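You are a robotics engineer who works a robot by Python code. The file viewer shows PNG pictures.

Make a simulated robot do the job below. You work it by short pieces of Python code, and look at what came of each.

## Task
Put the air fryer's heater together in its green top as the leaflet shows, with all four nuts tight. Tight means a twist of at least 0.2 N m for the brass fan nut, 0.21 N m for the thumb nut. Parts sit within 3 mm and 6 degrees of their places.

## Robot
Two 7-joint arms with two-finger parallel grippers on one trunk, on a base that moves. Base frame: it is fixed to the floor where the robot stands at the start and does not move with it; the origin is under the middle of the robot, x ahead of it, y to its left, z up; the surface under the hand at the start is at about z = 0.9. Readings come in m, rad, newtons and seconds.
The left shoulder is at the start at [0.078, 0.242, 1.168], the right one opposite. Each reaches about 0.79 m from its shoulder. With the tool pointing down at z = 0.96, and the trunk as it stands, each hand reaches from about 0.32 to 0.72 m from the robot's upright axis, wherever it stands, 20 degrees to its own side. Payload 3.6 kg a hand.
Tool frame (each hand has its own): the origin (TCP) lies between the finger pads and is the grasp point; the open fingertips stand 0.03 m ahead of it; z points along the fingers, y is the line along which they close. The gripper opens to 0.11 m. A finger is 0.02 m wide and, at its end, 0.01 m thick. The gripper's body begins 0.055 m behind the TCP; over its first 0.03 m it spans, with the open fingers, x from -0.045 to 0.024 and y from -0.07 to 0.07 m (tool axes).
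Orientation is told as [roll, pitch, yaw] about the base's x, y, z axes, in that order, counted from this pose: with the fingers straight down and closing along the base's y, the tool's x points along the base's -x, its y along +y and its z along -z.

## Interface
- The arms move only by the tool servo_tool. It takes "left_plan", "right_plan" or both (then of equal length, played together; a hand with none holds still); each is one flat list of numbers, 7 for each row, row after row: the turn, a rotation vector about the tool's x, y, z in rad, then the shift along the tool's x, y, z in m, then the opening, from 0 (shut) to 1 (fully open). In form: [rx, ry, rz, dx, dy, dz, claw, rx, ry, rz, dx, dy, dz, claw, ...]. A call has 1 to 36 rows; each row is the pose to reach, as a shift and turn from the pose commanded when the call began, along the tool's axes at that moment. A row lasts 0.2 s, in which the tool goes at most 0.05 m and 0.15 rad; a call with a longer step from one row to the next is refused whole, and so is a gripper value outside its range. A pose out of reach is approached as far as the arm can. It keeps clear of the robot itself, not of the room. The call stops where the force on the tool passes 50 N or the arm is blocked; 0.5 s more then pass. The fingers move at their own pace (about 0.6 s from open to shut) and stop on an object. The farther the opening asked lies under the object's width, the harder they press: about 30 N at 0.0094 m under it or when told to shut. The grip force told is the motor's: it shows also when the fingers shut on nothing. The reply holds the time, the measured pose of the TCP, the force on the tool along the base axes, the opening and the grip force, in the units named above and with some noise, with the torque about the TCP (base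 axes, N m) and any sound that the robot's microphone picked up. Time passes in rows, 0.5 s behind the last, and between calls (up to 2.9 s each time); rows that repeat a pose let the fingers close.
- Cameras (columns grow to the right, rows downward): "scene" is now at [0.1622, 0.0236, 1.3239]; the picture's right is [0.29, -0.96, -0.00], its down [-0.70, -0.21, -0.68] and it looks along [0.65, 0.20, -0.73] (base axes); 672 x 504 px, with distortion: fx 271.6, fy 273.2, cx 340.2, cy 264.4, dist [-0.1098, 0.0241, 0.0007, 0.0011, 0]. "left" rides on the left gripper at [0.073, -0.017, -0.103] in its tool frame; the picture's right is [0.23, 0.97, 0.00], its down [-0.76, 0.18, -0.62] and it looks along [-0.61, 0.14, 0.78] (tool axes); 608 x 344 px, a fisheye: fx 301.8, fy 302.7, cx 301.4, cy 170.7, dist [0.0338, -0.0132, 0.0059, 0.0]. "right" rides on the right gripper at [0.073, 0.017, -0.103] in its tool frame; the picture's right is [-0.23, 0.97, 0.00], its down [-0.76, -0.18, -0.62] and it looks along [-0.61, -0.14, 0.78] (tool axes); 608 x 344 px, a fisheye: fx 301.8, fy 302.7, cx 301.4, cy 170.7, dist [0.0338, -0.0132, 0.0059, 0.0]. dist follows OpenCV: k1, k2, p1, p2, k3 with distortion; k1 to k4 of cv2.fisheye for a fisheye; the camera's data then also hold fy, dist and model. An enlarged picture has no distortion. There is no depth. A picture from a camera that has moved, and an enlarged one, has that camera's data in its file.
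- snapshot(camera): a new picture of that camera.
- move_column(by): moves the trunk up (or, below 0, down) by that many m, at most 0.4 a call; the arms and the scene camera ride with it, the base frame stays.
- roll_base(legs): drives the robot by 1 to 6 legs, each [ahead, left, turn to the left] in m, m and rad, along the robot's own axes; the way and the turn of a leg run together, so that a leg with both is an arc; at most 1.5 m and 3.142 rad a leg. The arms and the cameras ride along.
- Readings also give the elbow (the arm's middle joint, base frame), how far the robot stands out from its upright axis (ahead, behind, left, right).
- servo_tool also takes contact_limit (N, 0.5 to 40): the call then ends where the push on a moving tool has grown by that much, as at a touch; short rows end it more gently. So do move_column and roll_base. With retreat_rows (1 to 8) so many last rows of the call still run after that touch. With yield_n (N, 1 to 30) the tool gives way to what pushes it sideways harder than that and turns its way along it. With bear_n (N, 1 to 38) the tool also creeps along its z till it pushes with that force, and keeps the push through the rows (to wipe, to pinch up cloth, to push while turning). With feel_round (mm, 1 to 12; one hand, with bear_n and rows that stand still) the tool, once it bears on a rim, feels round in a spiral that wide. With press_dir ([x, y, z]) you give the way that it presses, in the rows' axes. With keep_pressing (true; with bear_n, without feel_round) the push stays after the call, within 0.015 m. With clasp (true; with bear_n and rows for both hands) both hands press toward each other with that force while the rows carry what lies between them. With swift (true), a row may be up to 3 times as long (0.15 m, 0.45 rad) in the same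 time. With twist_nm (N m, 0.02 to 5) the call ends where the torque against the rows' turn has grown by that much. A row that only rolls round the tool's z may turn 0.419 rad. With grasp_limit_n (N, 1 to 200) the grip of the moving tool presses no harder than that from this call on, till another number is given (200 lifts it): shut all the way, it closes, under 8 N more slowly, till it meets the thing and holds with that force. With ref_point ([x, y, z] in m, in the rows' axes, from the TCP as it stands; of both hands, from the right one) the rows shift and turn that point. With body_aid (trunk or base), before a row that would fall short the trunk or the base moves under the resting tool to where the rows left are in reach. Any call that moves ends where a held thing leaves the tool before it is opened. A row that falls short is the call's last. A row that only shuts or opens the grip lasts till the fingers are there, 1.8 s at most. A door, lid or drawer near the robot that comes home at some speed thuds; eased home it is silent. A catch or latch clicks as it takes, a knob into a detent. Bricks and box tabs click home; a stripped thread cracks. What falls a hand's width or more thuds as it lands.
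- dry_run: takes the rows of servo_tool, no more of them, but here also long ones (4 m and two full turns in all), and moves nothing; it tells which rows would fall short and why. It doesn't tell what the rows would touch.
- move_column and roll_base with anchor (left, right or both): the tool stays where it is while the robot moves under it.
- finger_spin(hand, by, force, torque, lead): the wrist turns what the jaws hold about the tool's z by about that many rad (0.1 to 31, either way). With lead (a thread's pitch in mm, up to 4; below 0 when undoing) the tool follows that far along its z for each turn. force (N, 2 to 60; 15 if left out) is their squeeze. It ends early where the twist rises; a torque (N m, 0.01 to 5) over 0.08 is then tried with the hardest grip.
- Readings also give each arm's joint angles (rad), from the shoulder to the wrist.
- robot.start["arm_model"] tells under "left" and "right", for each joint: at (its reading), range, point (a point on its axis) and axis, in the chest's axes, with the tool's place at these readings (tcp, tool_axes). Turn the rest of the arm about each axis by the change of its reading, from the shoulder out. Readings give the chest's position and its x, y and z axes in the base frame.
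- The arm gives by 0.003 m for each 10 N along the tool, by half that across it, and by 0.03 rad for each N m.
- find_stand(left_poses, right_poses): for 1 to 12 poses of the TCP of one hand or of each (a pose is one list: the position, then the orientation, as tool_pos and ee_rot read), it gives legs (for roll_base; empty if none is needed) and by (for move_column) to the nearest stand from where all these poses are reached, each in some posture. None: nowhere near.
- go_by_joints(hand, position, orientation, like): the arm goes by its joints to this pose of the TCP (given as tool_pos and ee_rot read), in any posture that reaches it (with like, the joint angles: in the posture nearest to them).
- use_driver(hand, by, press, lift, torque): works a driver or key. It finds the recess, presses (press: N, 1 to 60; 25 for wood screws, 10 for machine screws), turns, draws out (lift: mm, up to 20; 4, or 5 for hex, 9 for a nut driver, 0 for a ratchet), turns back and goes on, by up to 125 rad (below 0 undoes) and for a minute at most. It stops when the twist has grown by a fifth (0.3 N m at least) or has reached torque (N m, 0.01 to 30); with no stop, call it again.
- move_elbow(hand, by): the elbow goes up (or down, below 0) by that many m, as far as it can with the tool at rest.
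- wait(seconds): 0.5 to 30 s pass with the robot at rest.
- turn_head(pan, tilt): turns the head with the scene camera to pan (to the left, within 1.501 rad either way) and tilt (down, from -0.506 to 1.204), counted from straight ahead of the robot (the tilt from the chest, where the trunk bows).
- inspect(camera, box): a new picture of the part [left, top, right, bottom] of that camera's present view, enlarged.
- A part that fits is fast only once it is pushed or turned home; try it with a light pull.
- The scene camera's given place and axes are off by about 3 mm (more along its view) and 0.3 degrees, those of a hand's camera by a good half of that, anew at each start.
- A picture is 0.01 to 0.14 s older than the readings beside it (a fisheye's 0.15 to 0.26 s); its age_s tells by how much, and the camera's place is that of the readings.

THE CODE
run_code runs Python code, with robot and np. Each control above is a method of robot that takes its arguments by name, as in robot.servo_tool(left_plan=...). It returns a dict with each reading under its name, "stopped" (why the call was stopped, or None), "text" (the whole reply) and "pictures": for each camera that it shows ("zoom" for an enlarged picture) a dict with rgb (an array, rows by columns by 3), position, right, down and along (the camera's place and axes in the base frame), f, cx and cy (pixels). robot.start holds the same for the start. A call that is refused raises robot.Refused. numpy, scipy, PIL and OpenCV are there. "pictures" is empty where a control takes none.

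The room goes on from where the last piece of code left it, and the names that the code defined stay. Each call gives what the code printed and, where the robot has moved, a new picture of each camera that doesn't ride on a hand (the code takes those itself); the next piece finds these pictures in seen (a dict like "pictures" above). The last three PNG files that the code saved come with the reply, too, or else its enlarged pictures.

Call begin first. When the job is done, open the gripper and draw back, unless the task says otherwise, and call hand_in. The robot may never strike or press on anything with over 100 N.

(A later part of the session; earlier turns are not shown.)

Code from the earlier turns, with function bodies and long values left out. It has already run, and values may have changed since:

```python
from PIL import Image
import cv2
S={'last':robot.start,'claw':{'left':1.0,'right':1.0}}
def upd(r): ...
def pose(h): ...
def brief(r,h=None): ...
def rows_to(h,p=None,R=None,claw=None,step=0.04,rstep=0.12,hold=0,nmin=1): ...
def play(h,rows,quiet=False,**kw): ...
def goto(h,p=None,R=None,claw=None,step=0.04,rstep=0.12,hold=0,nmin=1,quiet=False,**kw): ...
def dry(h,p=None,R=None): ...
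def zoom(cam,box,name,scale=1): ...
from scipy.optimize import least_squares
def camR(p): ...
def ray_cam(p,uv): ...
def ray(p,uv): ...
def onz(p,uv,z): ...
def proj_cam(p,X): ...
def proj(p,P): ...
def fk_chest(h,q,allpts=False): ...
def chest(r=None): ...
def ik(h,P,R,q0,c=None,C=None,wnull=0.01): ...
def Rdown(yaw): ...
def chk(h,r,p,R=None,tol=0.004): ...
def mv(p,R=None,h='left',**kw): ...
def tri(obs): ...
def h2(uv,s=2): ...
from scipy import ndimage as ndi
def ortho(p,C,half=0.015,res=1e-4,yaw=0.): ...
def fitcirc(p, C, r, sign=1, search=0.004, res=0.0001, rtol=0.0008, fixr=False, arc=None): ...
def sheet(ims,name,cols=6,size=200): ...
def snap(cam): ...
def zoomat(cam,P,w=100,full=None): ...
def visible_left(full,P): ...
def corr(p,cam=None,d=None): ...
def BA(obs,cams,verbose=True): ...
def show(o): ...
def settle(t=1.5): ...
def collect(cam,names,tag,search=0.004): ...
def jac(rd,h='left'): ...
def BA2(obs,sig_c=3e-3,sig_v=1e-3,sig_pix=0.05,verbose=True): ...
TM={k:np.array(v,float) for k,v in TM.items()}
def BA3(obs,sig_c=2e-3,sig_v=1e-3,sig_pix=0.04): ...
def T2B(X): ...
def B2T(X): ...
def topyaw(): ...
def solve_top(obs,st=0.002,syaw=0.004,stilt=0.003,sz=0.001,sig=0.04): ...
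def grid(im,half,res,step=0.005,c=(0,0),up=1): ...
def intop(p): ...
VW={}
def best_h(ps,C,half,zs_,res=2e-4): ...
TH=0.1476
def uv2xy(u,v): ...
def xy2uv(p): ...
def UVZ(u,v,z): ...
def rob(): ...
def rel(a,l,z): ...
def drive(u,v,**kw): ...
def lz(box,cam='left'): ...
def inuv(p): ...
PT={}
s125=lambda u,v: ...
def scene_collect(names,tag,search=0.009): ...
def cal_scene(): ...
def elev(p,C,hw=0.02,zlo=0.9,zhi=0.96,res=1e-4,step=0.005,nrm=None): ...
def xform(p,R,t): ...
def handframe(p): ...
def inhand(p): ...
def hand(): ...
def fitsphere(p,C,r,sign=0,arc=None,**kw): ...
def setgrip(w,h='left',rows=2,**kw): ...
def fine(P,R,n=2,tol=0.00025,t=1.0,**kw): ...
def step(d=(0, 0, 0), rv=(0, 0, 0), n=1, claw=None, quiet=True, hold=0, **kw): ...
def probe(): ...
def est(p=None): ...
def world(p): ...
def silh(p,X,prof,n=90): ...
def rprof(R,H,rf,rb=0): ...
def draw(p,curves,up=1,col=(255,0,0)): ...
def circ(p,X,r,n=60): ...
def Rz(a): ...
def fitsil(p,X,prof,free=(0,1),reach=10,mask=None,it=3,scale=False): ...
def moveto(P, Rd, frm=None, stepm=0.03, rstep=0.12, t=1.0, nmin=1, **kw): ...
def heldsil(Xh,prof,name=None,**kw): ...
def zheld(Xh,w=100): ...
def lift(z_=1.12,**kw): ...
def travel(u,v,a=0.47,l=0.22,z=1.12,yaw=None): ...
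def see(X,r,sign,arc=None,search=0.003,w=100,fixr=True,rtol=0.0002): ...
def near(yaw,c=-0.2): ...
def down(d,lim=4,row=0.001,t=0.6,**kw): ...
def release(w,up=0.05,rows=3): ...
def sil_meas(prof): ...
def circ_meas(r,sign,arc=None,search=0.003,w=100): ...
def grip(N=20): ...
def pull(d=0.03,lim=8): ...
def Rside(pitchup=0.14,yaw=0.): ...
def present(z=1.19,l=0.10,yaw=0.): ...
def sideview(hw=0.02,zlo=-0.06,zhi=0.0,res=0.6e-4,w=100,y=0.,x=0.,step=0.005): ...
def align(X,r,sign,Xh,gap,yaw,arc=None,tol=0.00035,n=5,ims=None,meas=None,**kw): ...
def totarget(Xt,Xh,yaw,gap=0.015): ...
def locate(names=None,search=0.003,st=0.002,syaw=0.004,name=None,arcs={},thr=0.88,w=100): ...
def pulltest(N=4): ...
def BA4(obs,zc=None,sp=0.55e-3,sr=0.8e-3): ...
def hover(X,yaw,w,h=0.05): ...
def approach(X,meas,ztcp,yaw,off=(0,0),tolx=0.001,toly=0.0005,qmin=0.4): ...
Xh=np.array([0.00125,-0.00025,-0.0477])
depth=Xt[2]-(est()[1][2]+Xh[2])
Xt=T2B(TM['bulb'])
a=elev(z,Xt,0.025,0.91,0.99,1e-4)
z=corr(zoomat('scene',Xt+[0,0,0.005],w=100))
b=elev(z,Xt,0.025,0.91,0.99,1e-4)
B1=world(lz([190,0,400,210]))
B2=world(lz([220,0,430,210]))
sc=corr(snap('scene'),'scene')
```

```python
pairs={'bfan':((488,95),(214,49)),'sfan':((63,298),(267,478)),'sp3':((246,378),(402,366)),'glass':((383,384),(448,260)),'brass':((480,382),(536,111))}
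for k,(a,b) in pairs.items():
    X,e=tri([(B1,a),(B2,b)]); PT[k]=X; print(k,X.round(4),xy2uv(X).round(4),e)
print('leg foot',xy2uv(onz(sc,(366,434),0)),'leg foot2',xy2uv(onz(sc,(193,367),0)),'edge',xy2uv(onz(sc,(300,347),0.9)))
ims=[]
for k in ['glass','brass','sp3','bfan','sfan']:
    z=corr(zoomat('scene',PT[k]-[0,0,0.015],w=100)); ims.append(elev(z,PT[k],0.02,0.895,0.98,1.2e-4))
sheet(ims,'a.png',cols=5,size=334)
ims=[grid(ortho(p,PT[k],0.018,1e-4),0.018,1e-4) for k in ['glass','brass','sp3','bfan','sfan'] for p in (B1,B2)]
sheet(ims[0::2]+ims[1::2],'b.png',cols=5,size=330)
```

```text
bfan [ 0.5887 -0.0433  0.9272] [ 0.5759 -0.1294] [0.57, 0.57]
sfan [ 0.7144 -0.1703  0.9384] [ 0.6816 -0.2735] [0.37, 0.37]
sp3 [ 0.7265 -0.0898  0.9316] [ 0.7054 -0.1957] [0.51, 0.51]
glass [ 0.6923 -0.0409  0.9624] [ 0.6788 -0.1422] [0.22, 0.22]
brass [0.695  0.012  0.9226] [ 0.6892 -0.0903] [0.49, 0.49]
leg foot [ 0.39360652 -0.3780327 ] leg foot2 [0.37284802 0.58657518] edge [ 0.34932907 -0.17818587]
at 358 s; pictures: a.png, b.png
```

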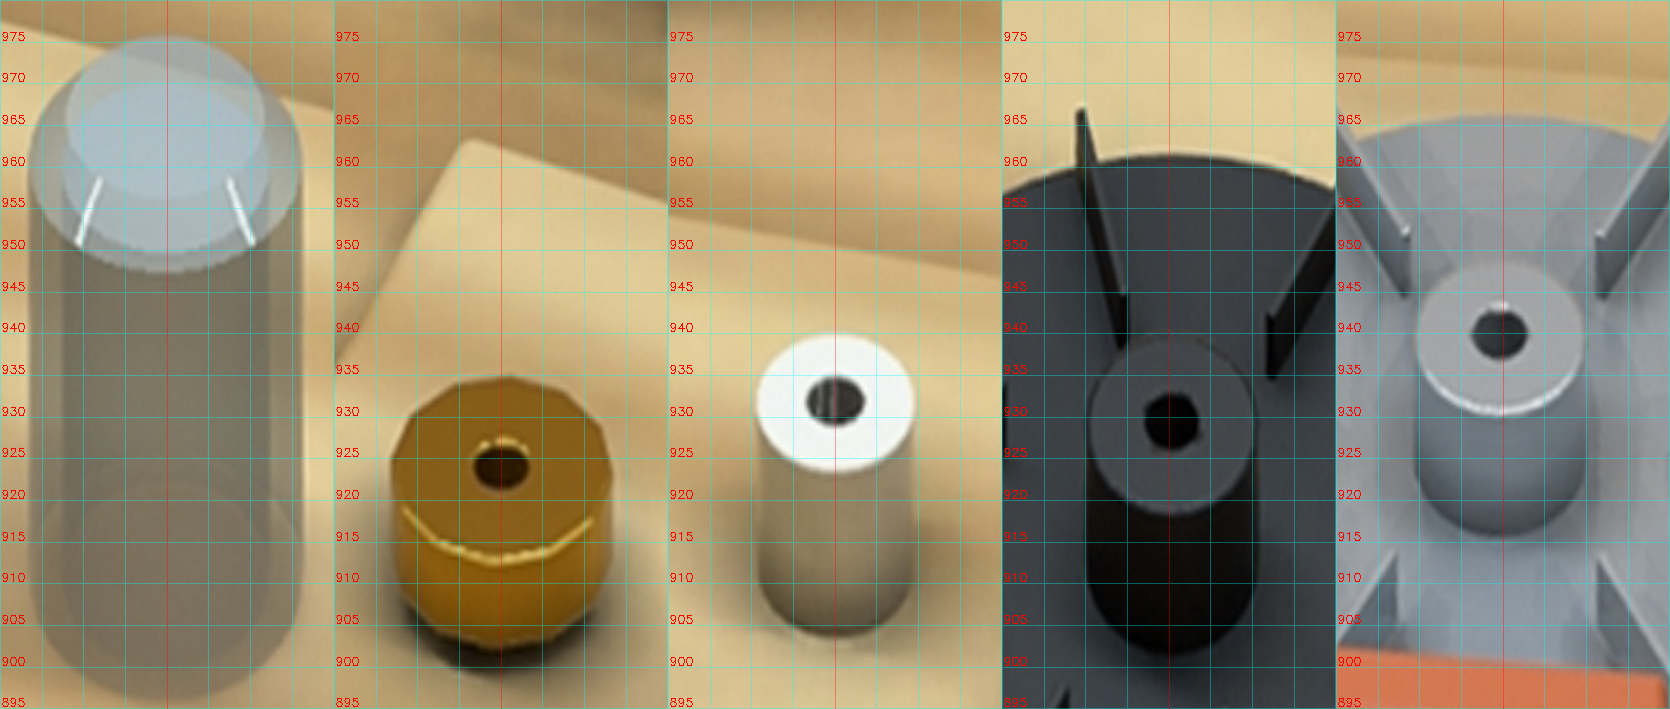

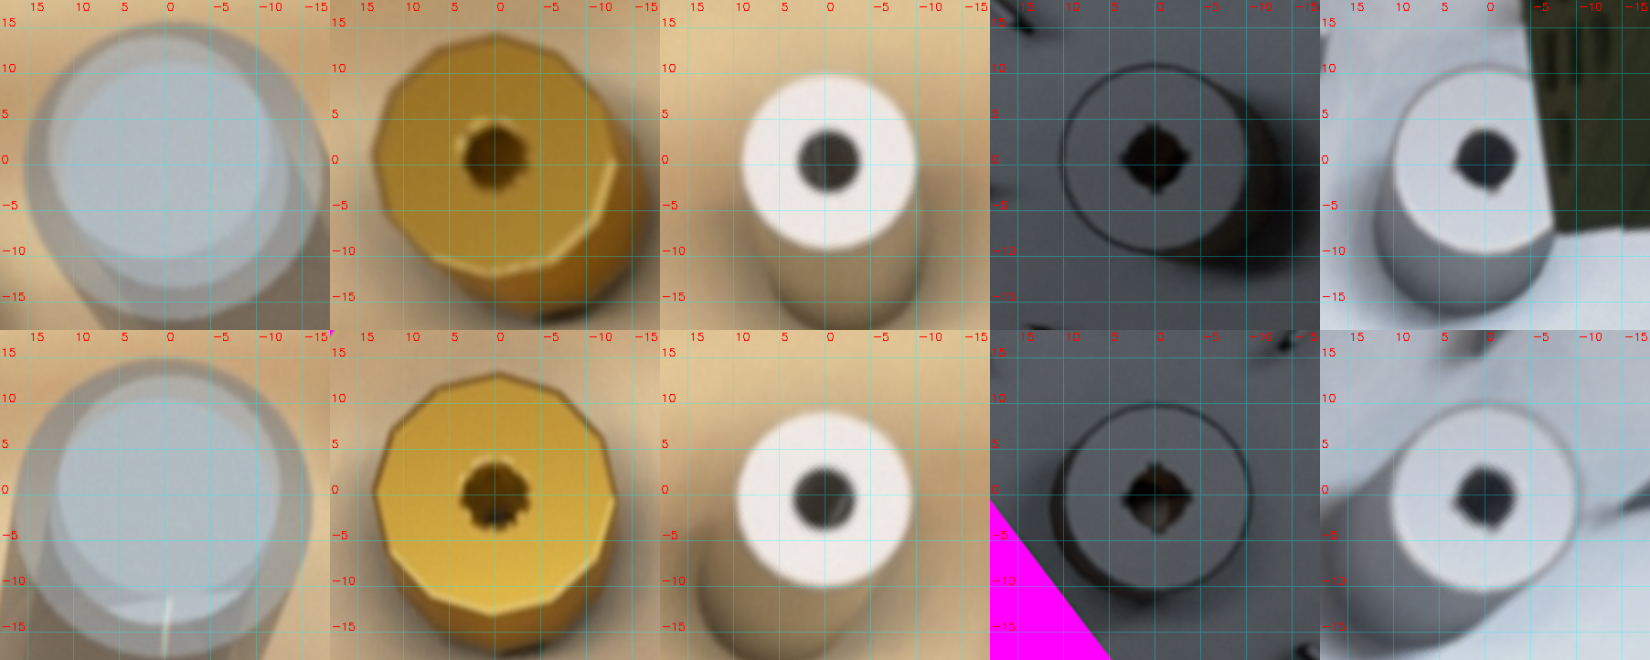

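```python
drive(0.05,-0.33)
GLASS=[(0.0118,0),(0.0163,-0.006),(0.0163,-0.054)]
X=np.r_[PT['glass'][:2],0.966]
q,e,m=ik('left',[*X[:2],0.965],Rdown(TH),S['last']['left_joint angles']); print(q,e,m)
hover(X,TH,0.055,h=0.05)
def sil_meas(prof,w=100,reach=16):
    def m(X):
        z=corr(zoomat('left',np.array(X)+[0,0,prof[-1][1]/2],w=w)); f=fitsil(world(z),X,prof,reach=reach,it=4); f['frm']=est(z); f['q']=f['inl']; return f
    return m
f=sil_meas(GLASS,130)(X); print(xy2uv(f['X']),f['q']); Image.fromarray(f['vis']).save('a.png')
```

```text
drive -> [ 0.0479 -0.3267] 0.137 stands out [0.54, 0.315, 0.545, 0.547]
left pos [0.5389, 0.0589, 1.1403] rot [0.001, -0.009, 0.144] F [-0.1, 0.0, 0.0] M [0.02, -0.02, 0.01] w 0.1096 gf 0.0
[ 1.37333019  0.20538291 -1.22068171  0.63654658  1.75138395 -1.82959133
  0.98156188] 0.00012057485457924086 0.6016365842361936
[ 0.67762397 -0.14253645] 0.6086956521739131
at 364 s; pictures: scene, a.png
```

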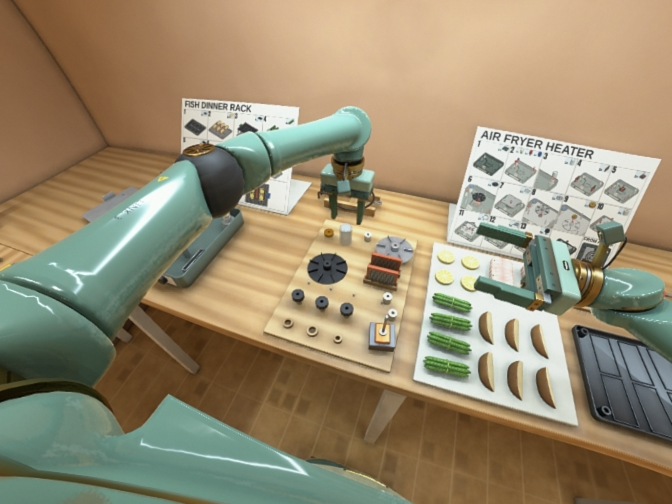

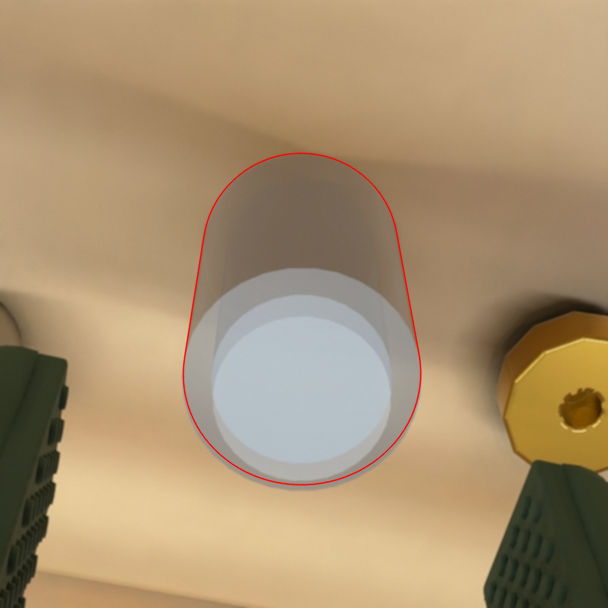

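```python
GLASS=[(0.0118,0),(0.0163,-0.006),(0.0163,-0.055)]
X=np.r_[f['X'][:2],0.967]
Xh,ims=approach(X,sil_meas(GLASS,130),0.968,TH)
if Xh is not None:
    grip(15); pull()
    lift(1.1); present(z=1.19); Image.fromarray(sideview(hw=0.025,zlo=-0.07,zhi=-0.01,res=0.8e-4)).save('b.png')
    zp=zheld([0,0,-0.03],130); f2=fitsil(zp,Xh,GLASS,mask=lambda d:np.abs(d[:,1])<0.013); print(f2['X'],f2['inl']); ims.append(f2['vis'])
sheet(ims,'a.png',cols=5,size=330)
```

```text
approach err [ -1.29   1.33 -47.58] q 0.64
 approach err [ 0.21 -0.3  -0.16] q 0.74
part top in hand [ 0.21 -0.3  -1.16] uv [ 0.6774 -0.1423]
grip w 0.0326 N 14.5 F [0.09, 0.13, -0.18] M [0.0, -0.02, 0.03]
lift None [] w 0.0326 F [0.16, -0.01, -0.44] M [-0.01, -0.02, 0.04]
[-0.00036691 -0.00025199 -0.00115688] 0.7213114754098361
at 377 s; pictures: scene, b.png, a.png
```

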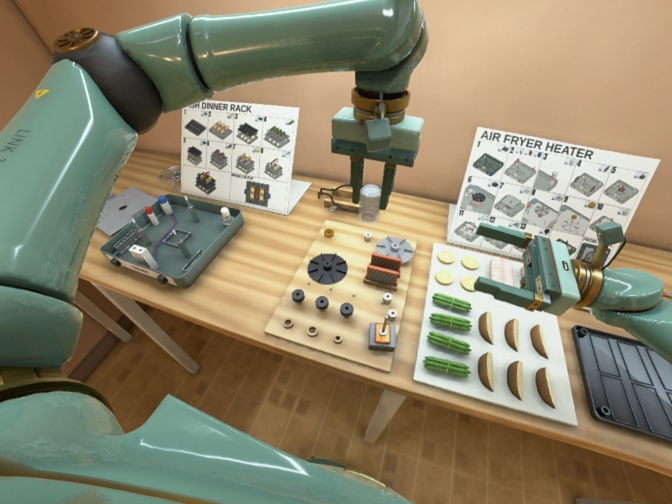

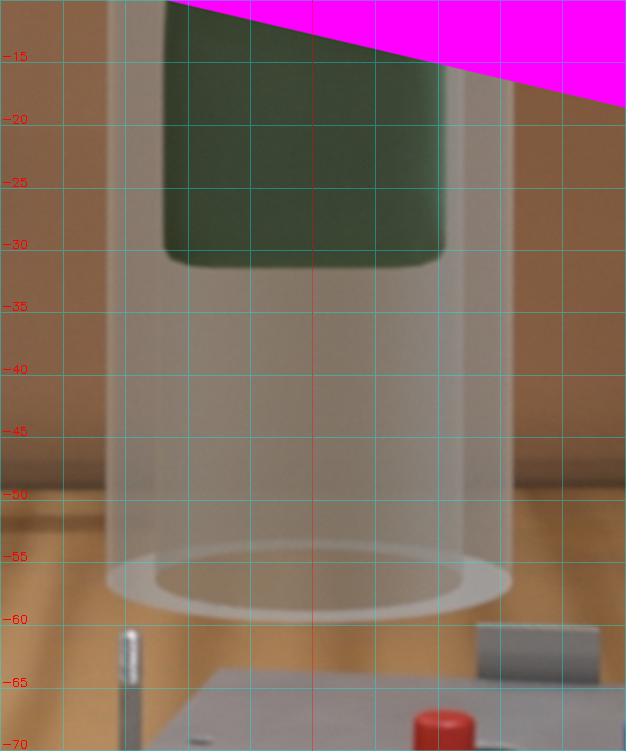

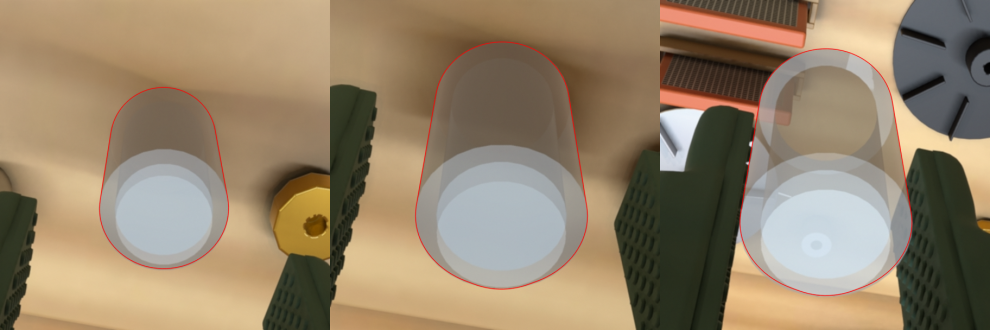

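```python
travel(0.08,0.02,yaw=TH,z=1.15)
Xh=np.array([0.0003,-0.00025,-0.057]); Xt=T2B([0.092,-0.122,-0.012])
totarget(Xt,Xh,TH,gap=0.058); ims=[]
f=align(Xt,0.0185,0,Xh,0.049,TH,near(TH,0.0),ims=ims,tol=0.0005,n=3)
sheet(ims+[f['pic']['rgb']],'a.png',cols=6,size=330)
Image.fromarray(sideview(hw=0.025,zlo=-0.11,zhi=-0.02,res=1e-4)).save('b.png')
```

```text
drive -> [0.0844 0.0296] 0.125 stands out [0.528, 0.307, 0.512, 0.545]
left pos [0.5149, 0.3219, 1.148] rot [-0.005, 0.003, 0.136] F [-0.7, 0.4, -0.3] M [-0.02, 0.01, 0.02] w 0.0326 gf 14.7
 align err mm [-0.41  1.53 -8.42] score 0.97 tilt [ 2. -5. -5.]
 align err mm [ 0.46 -0.47 -0.69] score 0.97 tilt [-2.  3.  5.]
 align err mm [ 0.41  0.83 -0.64] score 0.98 tilt [-2.  5.  5.]
 align err mm [-0.3   0.01 -0.5 ] score 0.98 tilt [-2.  5.  4.]
at 393 s; pictures: scene, a.png, b.png
```

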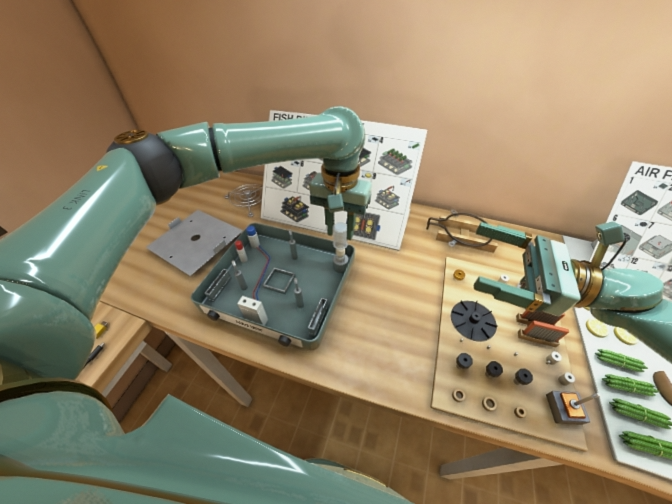

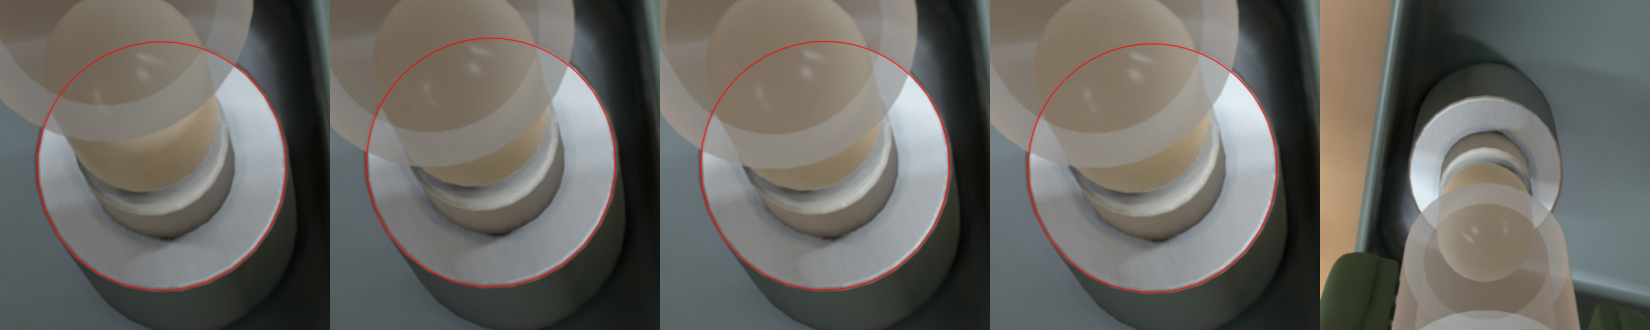

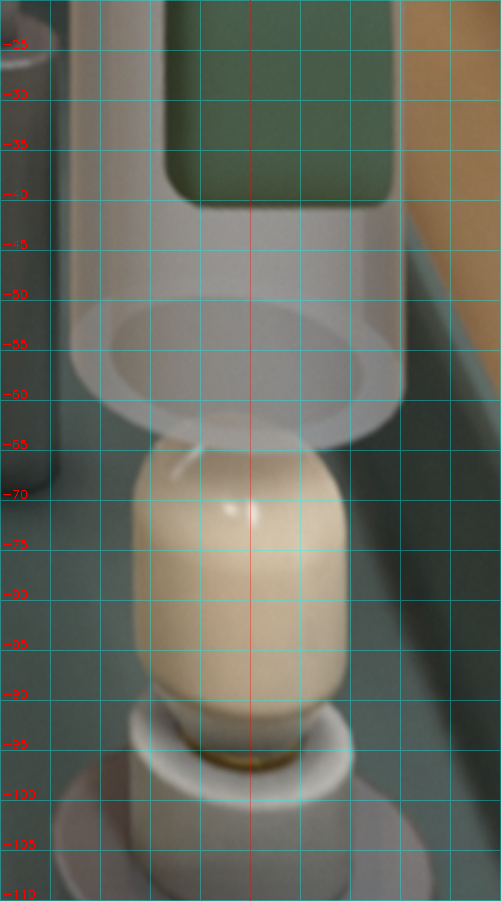

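```python
r=down(0.03,lim=3); ims=[]
if not r['stopped']:
    f=align(Xt,0.0185,0,Xh,0.019,TH,near(TH,0.0),ims=ims,tol=0.0006,n=2)
    r=down(0.026,lim=4,row=0.0008)
print('bottom above seat',est()[1][2]+Xh[2]-Xt[2])
sheet([sideview(hw=0.025,zlo=-0.08,zhi=0.0,res=1e-4),zoomat('scene',Xt+[0,0,0.02],w=60)['rgb']],'b.png',cols=2,size=501)
```

```text
down: stop= None [] | z 1.013 F [0.17, 0.01, -0.04] M [0.02, 0.0, -0.03] w 0.0326
 align err mm [-1.41 -0.24 -0.51] score 0.95 tilt [-2.  4.  5.]
 align err mm [ 0.25  0.12 -0.32] score 0.93 tilt [ 0. -4. -3.]
down: stop= stopped in row 28 (left hand): the force on the tool changed by as much as was asked; the commanded pose now lies on the row's line, as far along as the tool got ['heard: snap'] | z 0.9939 F [3.05, -1.2, -1.05] M [-0.08, -0.07, 0.01] w 0.0326
bottom above seat 0.00041258263710552967
at 408 s; pictures: scene, b.png
```

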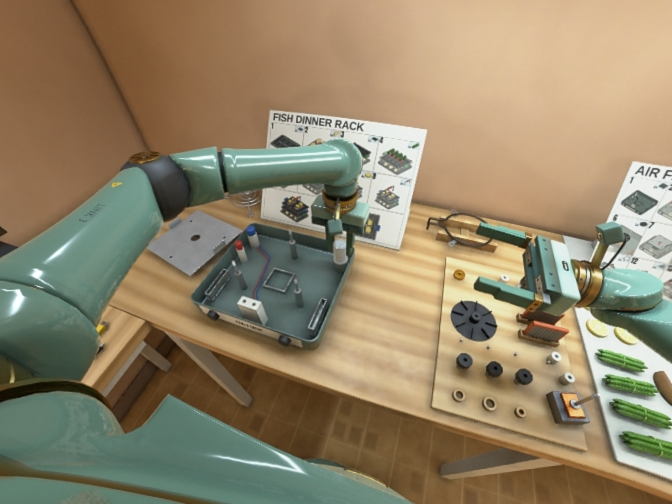

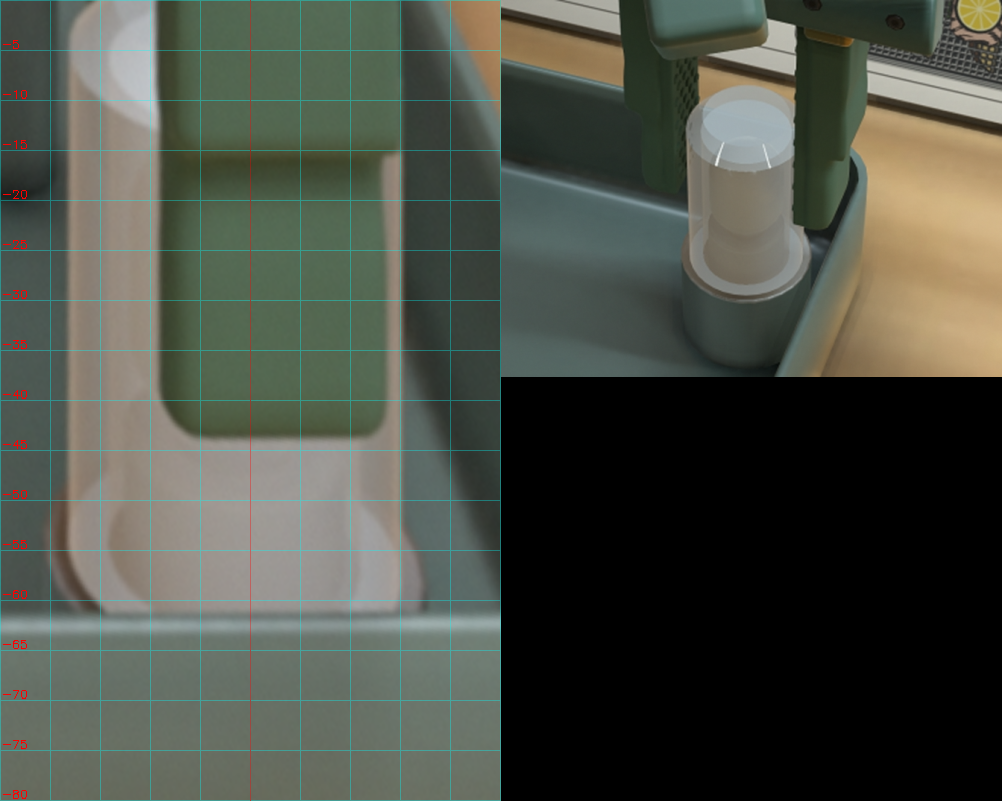

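```python
pulltest(5); release(0.05,up=0.06); lift(1.13)
travel(0.04,-0.42,yaw=TH,z=1.13)
moveto(UVZ(0.56,-0.265,1.10),Rz(TH),t=1.5,claw=1.0)
B1=world(lz([190,0,400,210]))
moveto(UVZ(0.60,-0.25,1.08),Rz(TH-np.pi/2),t=1.5)
B2=world(lz([190,0,400,210]))
sheet([B1['rgb'],B2['rgb']],'a.png',cols=2,size=800)
```

```text
pull test: stop [2.7, -1.8, -0.7] [] 0.0
released None 0.0497 []
drive -> [ 0.0405 -0.4259] 0.122 stands out [0.528, 0.31, 0.511, 0.545]
left pos [0.5428, -0.1416, 1.1287] rot [0.006, 0.001, 0.139] F [0.5, 0.9, 0.5] M [0.01, -0.04, 0.03] w 0.0497 gf 0.0
at 427 s; pictures: scene, a.png
```

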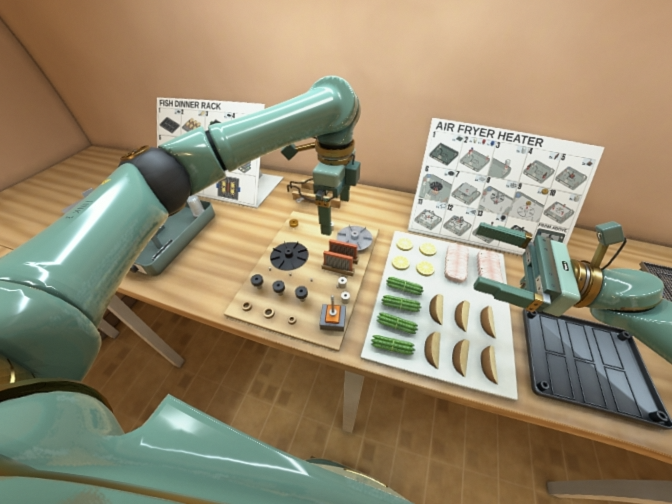

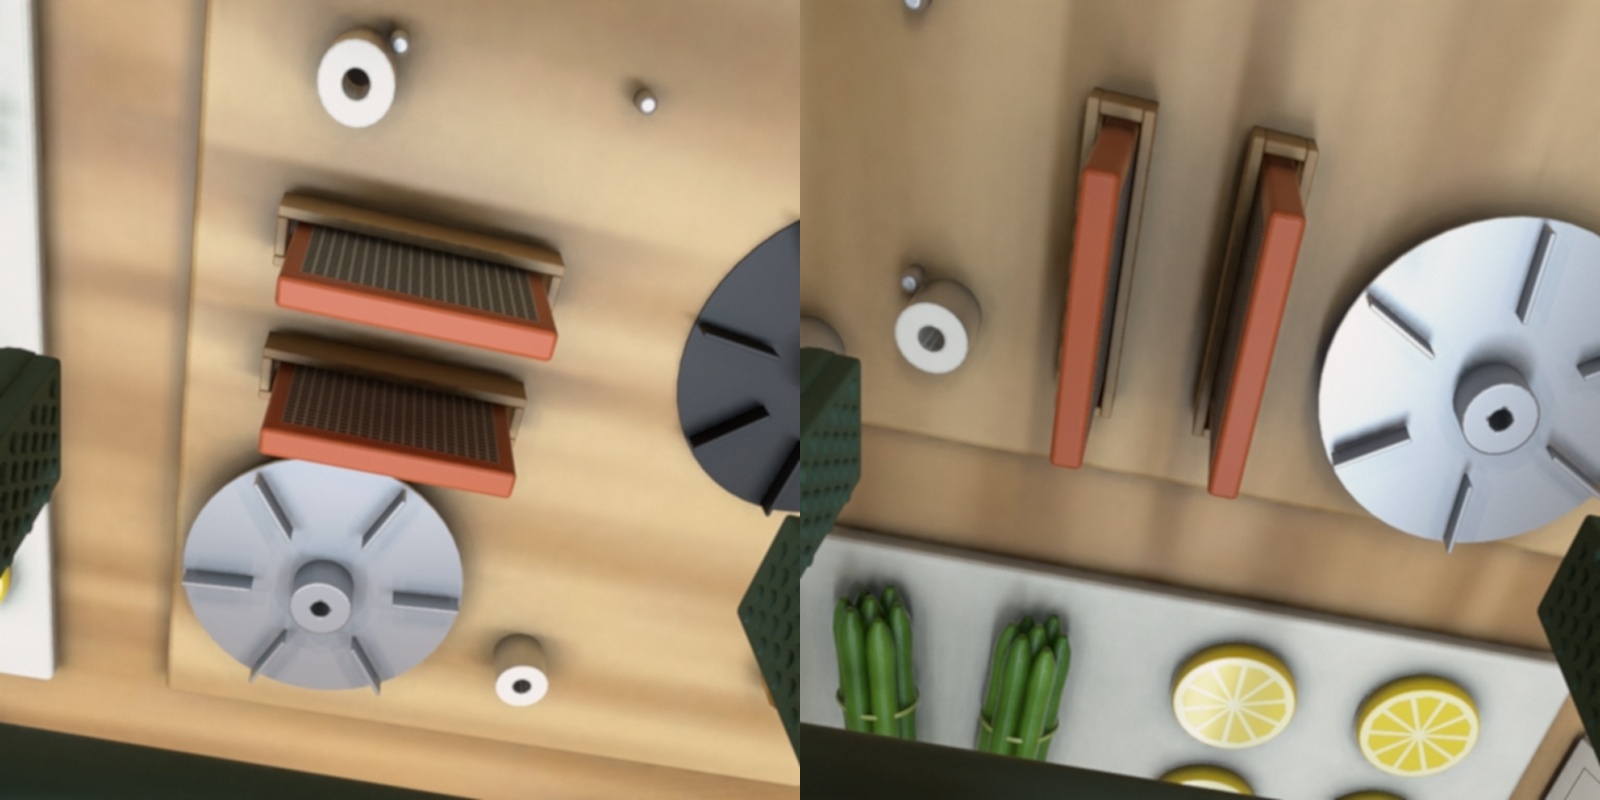

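```python
k8=lambda u,v:h2((u,v),800/608)
E={}
for k,a,b in [('f1r',(279,291),(267,465)),('f1l',(553,345),(301,172)),('f2r',(262,439),(424,495)),('f2l',(512,484),(485,214)),('sp2',(356,83),(131,339)),('sfan',(320,608),(699,419))]:
    X,e=tri([(B1,k8(*a)),(B2,k8(*b))]); E[k]=X; print(k,xy2uv(X).round(4),X[2].round(4),e)
PT['sp2']=E['sp2']
def fitrect(p,C,hx,hy,yaw,sides='+x-x+y-y',search=0.002,res=1e-4,sign=0,freesize=False,frac=0.8,rng_x=None,chan=None):
    C=np.array(C,float); out=None
    for it in range(2):
        half=max(hx,hy)+search+0.003; im=ortho(p,C,half,res,yaw); n=im.shape[0]//2
        g=ndi.gaussian_filter(im.astype(float) if chan is None else chan(im.astype(float))[...,None],(1.2,1.2,0)); pts=[]
        d=np.arange(-search,search+1e-9,res/2) if it==0 else np.arange(-0.0006,0.0006+1e-9,res/2)
        for sd in [sides[i:i+2] for i in range(0,len(sides),2)]:
            sg=1 if sd[0]=='+' else -1; ax=0 if sd[1]=='x' else 1; h=(hx,hy)[ax]; L=(hy,hx)[ax]*frac
            lo,hi=(-L,L) if (rng_x is None or ax==0) else rng_x
            for t in np.linspace(lo,hi,max(6,int((hi-lo)/0.001))):
                a=sg*(h+d); x,y=(a,np.full_like(a,t)) if ax==0 else (np.full_like(a,t),a)
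                pf=np.stack([ndi.map_coordinates(g[...,c],[n-x/res,n-y/res],order=1) for c in range(g.shape[2])],-1); gr=np.gradient(pf,axis=0)
                m=np.linalg.norm(gr,axis=1) if not sign else gr.mean(1)*sign
                k=m.argmax()
                if 0<k<len(d)-1 and m[k]>0.5:
                    w=np.clip(m-0.6*m[k],0,None)*(np.abs(d-d[k])<0.0004); pts.append((ax,sg,t,sg*(h+(d*w).sum()/w.sum())))
        pts=np.array(pts)
        def rs(q):
            ax,sg,t,a=pts.T; hh=np.where(ax==0,hx+(q[3] if freesize else 0),hy+(q[4] if freesize else 0))
            return np.r_[(np.where(ax==0,q[0]-q[2]*t,q[1]+q[2]*t)+sg*hh-a)/1e-4,q[:2]/0.01,q[2]/0.1,q[3:]/0.002]
        s=least_squares(rs,np.zeros(5),loss='cauchy',x_scale=1e-3); q=s.x
        C=C+Rz(yaw)@[q[0],q[1],0]; yaw+=q[2]
        if freesize: hx+=q[3]; hy+=q[4]
    vis=ortho(p,C,half,res,yaw); cv2.rectangle(vis,(int(round((n-hy/res)*16)),int(round((n-hx/res)*16))),(int(round((n+hy/res)*16)),int(round((n+hx/res)*16))),(0,255,0),1,cv2.LINE_AA,4)
    return dict(X=C,yaw=yaw,hx=hx,hy=hy,score=float((np.abs(s.fun[:-5])<2).mean()),vis=vis)
ims=[]
for k in ['f1','f2']:
    X=(E[k+'r']+E[k+'l'])/2; X[2]=0.957; PT[k]=X
    for p in (B1,B2): ims.append(grid(ortho(p,X,0.042,2e-4,TH-np.pi/2),0.042,2e-4))
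sheet(ims,'a.png',cols=4,size=421)
```

```text
f1r [ 0.5707 -0.2992] 0.9635 [0.25, 0.25]
f1l [ 0.5689 -0.2302] 0.963 [0.17, 0.17]
f2r [ 0.611  -0.2986] 0.9631 [0.35, 0.35]
f2l [ 0.6086 -0.2294] 0.9636 [0.07, 0.07]
sp2 [ 0.5286 -0.2897] 0.9287 [0.19, 0.19]
sfan [ 0.6822 -0.2738] 0.9361 [0.0, 0.0]
at 427 s; pictures: a.png
```

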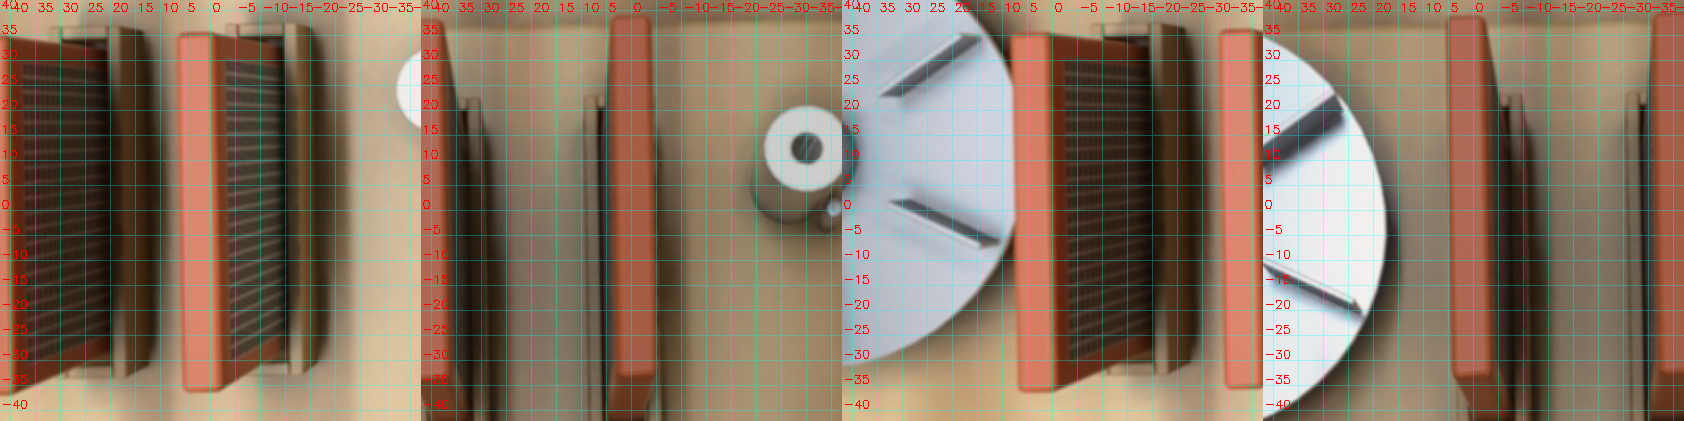

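```python
def rimline(p,z,v0,us):
    out=[]
    for u in us:
        vs=np.arange(v0-0.012,v0+0.012,5e-5); uv=proj(p,np.c_[np.full_like(vs,u),vs,np.full_like(vs,z)])
        g=ndi.map_coordinates(ndi.gaussian_filter(p['rgb'][...,0].astype(float)-p['rgb'][...,2],1),[uv[:,1],uv[:,0]],order=1)
        out.append(vs[np.abs(np.gradient(ndi.gaussian_filter1d(g,4))).argmax()])
    return np.round(np.array(out)*1e3,1)
for z_ in (-0.013,-0.005,0,0.003):
    print(z_,[ (k,rimline(VW[k],z_,0.148*(1 if 'L' in k[0] else -1),[-0.09,-0.06,-0.04])) for k in [('slotL',0),('slotL',1),('slotR',0),('slotR',1)]])
print({k:VW[k]['position'].round(3) for k in VW})
ims=[grid(ortho(VW[k],[-0.065,0.13*(1 if 'L' in k[0] else -1),-0.013],0.042,2e-4),0.042,2e-4,0.01,[-0.065,0.13*(1 if 'L' in k[0] else -1)]) for k in [('slotL',0),('slotL',1),('slotR',0),('slotR',1)]]
sheet(ims,'a.png',cols=4,size=421)
```

```text
-0.013 [(('slotL', 0), array([155.5, 155.5, 155.5])), (('slotL', 1), array([154.2, 154.2, 154.2])), (('slotR', 0), array([-154.3, -154.3, -154.3])), (('slotR', 1), array([-156.1, -156.1, -156.1]))]
-0.005 [(('slotL', 0), array([151.8, 151.7, 151.8])), (('slotL', 1), array([151.5, 151.5, 151.4])), (('slotR', 0), array([-151.4, -151.4, -151.3])), (('slotR', 1), array([-151.9, -152. , -151.9]))]
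0 [(('slotL', 0), array([149.4, 149.4, 149.4])), (('slotL', 1), array([149.8, 149.8, 149.7])), (('slotR', 0), array([-149.5, -149.5, -149.5])), (('slotR', 1), array([-149.3, -149.3, -149.3]))]
0.003 [(('slotL', 0), array([148. , 148. , 147.9])), (('slotL', 1), array([148.8, 148.7, 148.7])), (('slotR', 0), array([-148.4, -148.4, -148.4])), (('slotR', 1), array([-147.8, -147.8, -147.8]))]
{('frame', 0): array([-0.14 , -0.018,  0.355]), ('slotL', 0): array([-0.14 , -0.018,  0.355]), ('slotR', 0): array([-0.14 , -0.018,  0.355]), ('frame', 1): array([0.046, 0.031, 0.346]), ('slotL', 1): array([0.046, 0.031, 0.346]), ('slotR', 1): array([0.046, 0.031, 0.346])}
at 427 s; pictures: a.png
```

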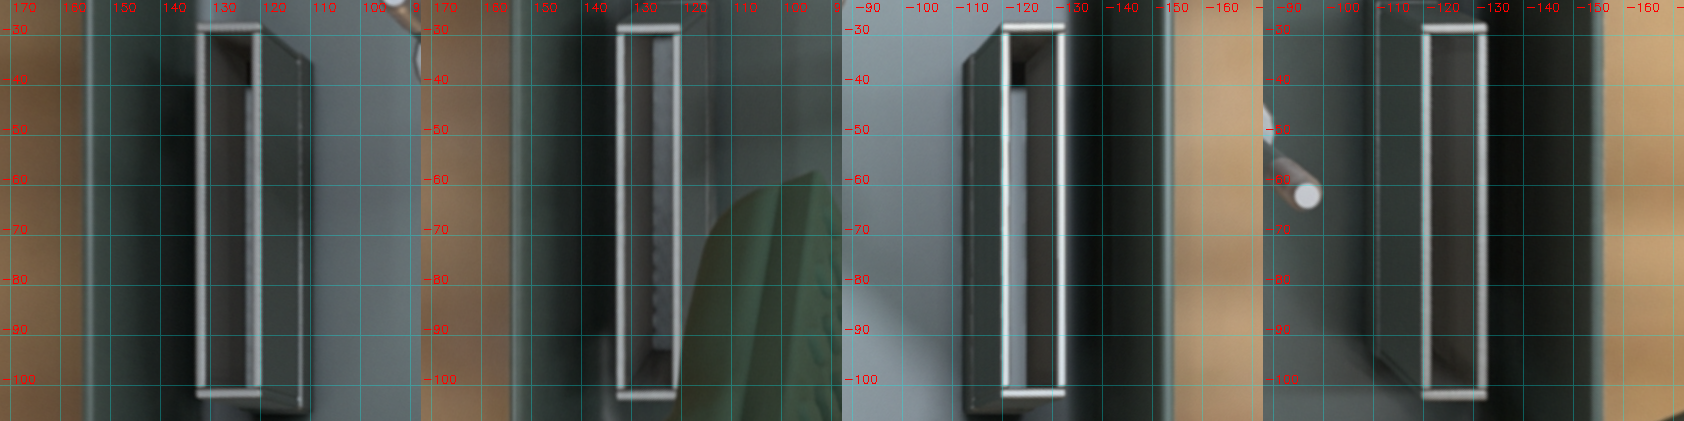

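```python
def rect_meas(hx,hy,yaw0,w=170,**kw):
    st={'yaw':yaw0}
    def m(X):
        z=corr(zoomat('left',X,w=w)); f=fitrect(world(z),X,hx,hy,st['yaw'],**kw); f['frm']=est(z); f['q']=f['score']; st['yaw']=f['yaw']; return f
    m.st=st; return m
def pick_filter(k,yaw):
    X=np.r_[PT[k][:2],0.9625]
    moveto(np.r_[X[:2],1.06],Rz(yaw),t=0,claw=0.026/0.11); moveto(np.r_[X[:2],1.015],Rz(yaw),t=1.3,stepm=0.015)
    m=rect_meas(0.035,0.004,yaw); f=m(X); print('yaw',f['yaw']-TH+np.pi/2,xy2uv(f['X']),f['q'])
    Xh,ims=approach(f['X'],m,0.977,f['yaw'],qmin=0.5,toly=0.0006); ims.insert(0,f['vis'])
    if Xh is None: return None,ims
    grip(25); pull(0.04)
    zp=zheld(Xh,170); f2=fitrect(zp,Xh,0.035,0.004,0.); print('held',f2['X']*1e3,f2['yaw'],f2['score']); ims.append(f2['vis'])
    return f2,ims
f2,ims=pick_filter('f1',TH-np.pi/2+0.026)
sheet(ims,'a.png',cols=5,size=330)
if f2:
    lift(1.12); present(z=1.18); Image.fromarray(sideview(hw=0.042,zlo=-0.075,zhi=-0.005,res=0.8e-4,w=110)).save('b.png')
```

```text
yaw 0.013637135823999058 [ 0.56954662 -0.26590594] 0.6982758620689655
 approach err [ 1.900e-01  3.000e-02 -3.747e+01] q 0.68
 approach err [ 0.35 -3.39 -1.12] q 0.56
poor fit 0.32786885245901637
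at 436 s; pictures: scene, a.png
```

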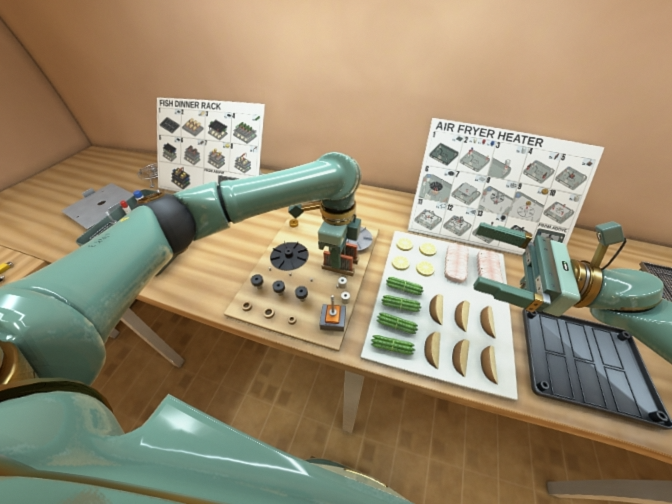

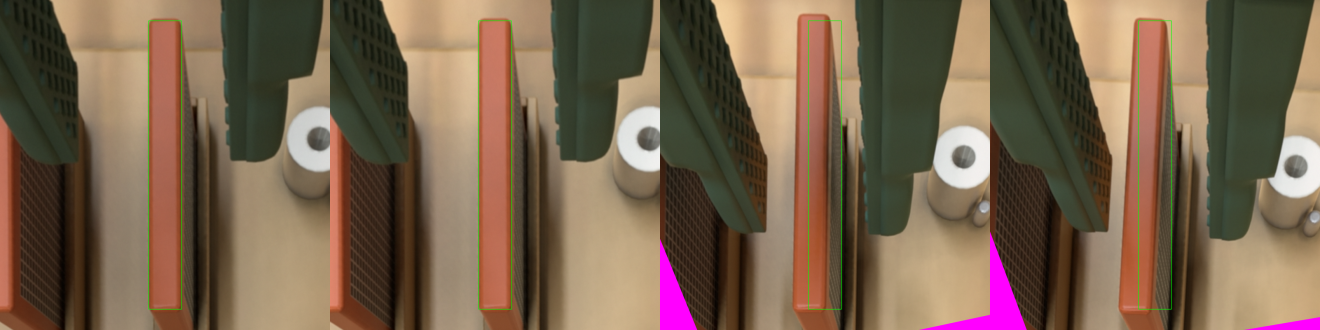

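```python
redn=lambda im:(im[...,0]-im[...,1])/(im[...,0]+im[...,1]+10)*400
FK=dict(sides='+x+y',sign=-1,chan=redn,search=0.004)
def pick_filter(k,yaw,hov=True):
    X=np.r_[PT[k][:2],0.9625]
    if hov:
        moveto(np.r_[X[:2],1.06],Rz(yaw),t=0,claw=0.026/0.11); moveto(np.r_[X[:2],1.015],Rz(yaw),t=1.3,stepm=0.015)
    m=rect_meas(0.035,0.004,yaw,**FK); f=m(X); print('yaw',f['yaw']-TH+np.pi/2,xy2uv(f['X']),f['q'])
    if f['q']<0.7: return None,[f['vis']]
    Xh,ims=approach(f['X'],m,0.977,f['yaw'],qmin=0.7,toly=0.0006); ims.insert(0,f['vis'])
    if Xh is None: return None,ims
    grip(25); pull(0.04)
    zp=zheld(Xh,170); f2=fitrect(zp,Xh,0.035,0.004,0.,**FK); print('held',f2['X']*1e3,f2['yaw'],f2['score']); ims.append(f2['vis'])
    return f2,ims
f2,ims=pick_filter('f1',TH-np.pi/2+0.014,hov=False)
sheet(ims,'a.png',cols=5,size=330)
if f2:
    lift(1.12); present(z=1.18); Image.fromarray(sideview(hw=0.042,zlo=-0.075,zhi=-0.005,res=0.8e-4,w=110)).save('b.png')
```

```text
yaw 0.014533476901796183 [ 0.57034757 -0.26818922] 0.9838709677419355
 approach err [ 0.86  2.91 -0.41] q 0.98
 approach err [0.35 0.14 0.17] q 0.98
part top in hand [  0.31   0.14 -14.33] uv [ 0.5697 -0.2674]
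grip w 0.0072 N 25.7 F [-0.06, 0.31, 1.42] M [0.06, 0.0, -0.02]
lift None [] w 0.0072 F [-0.12, -0.2, -0.19] M [0.0, 0.0, -0.02]
held [  0.58461495   0.08678851 -14.33013177] -0.0033218362274003853 0.6964285714285714
at 450 s; pictures: scene, a.png, b.png
```

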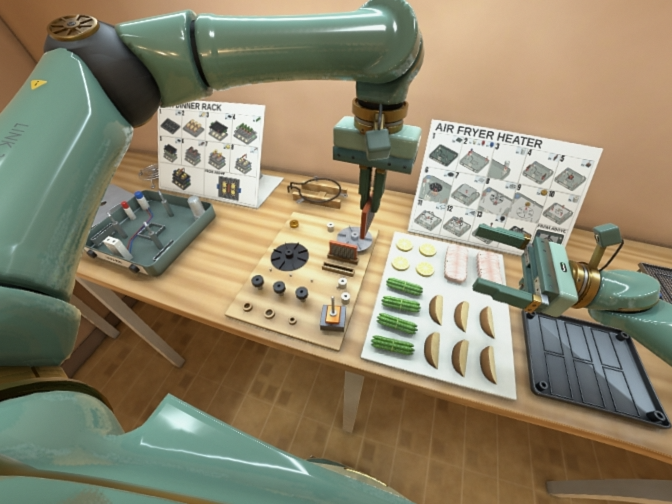

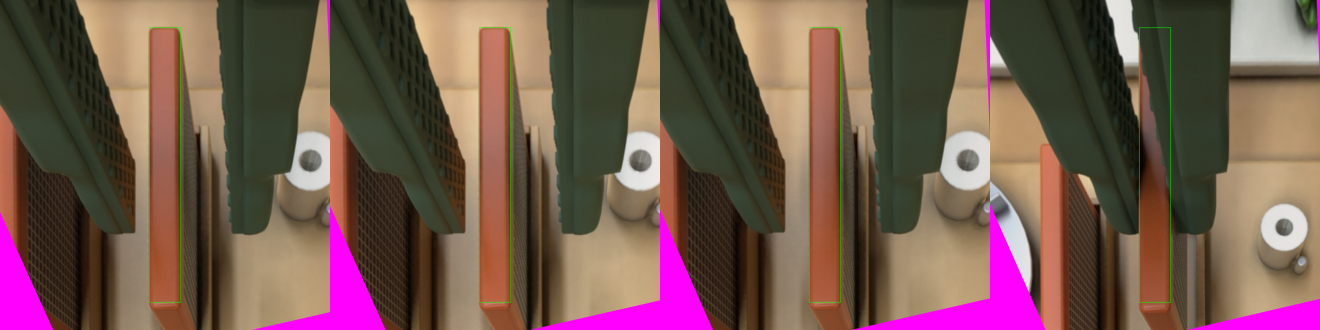

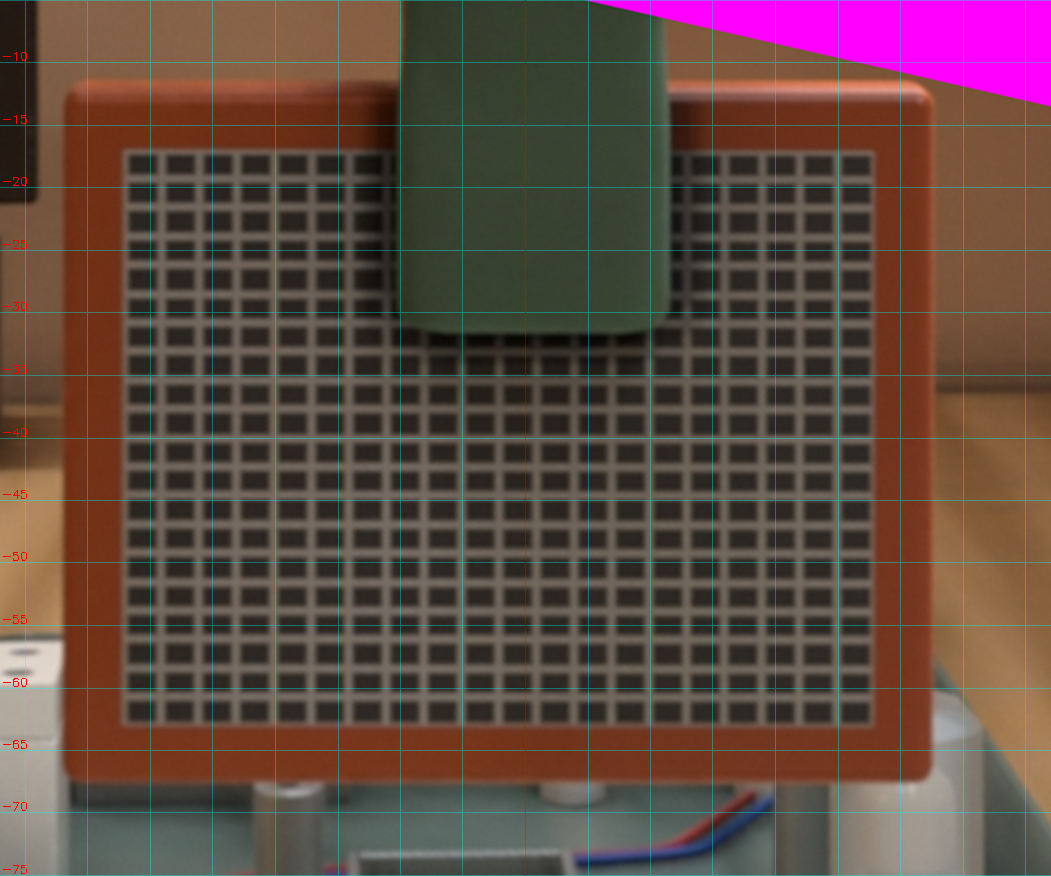

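```python
travel(0.0,0.14,yaw=TH,z=1.14)
Xh=np.array([-0.0027,-0.00025,-0.0662]); Xt=T2B([-0.065,0.126,-0.012])
totarget(Xt,Xh,TH,gap=0.02)
m=rect_meas(0.0375,0.00625,TH,w=150,sides='-x-y',sign=-1,search=0.002,rng_x=(-0.035,0.0))
f=m(Xt); print(B2T(f['X']),f['yaw']-TH,f['q'])
sheet([f['vis'],zoomat('left',Xt,w=150)['rgb']],'a.png',cols=2,size=700)
Image.fromarray(sideview(hw=0.045,zlo=-0.11,zhi=-0.04,res=0.8e-4,w=100)).save('b.png')
```

```text
drive -> [1.000e-04 1.475e-01] 0.122 stands out [0.528, 0.304, 0.514, 0.545]
left pos [0.4182, 0.4259, 1.1379] rot [0.001, -0.002, 0.15] F [0.0, 0.3, 0.7] M [-0.01, 0.02, -0.01] w 0.0072 gf 25.4
[-0.06487055  0.12534952 -0.012     ] 0.006956629829680899 1.0
at 461 s; pictures: scene, a.png, b.png
```

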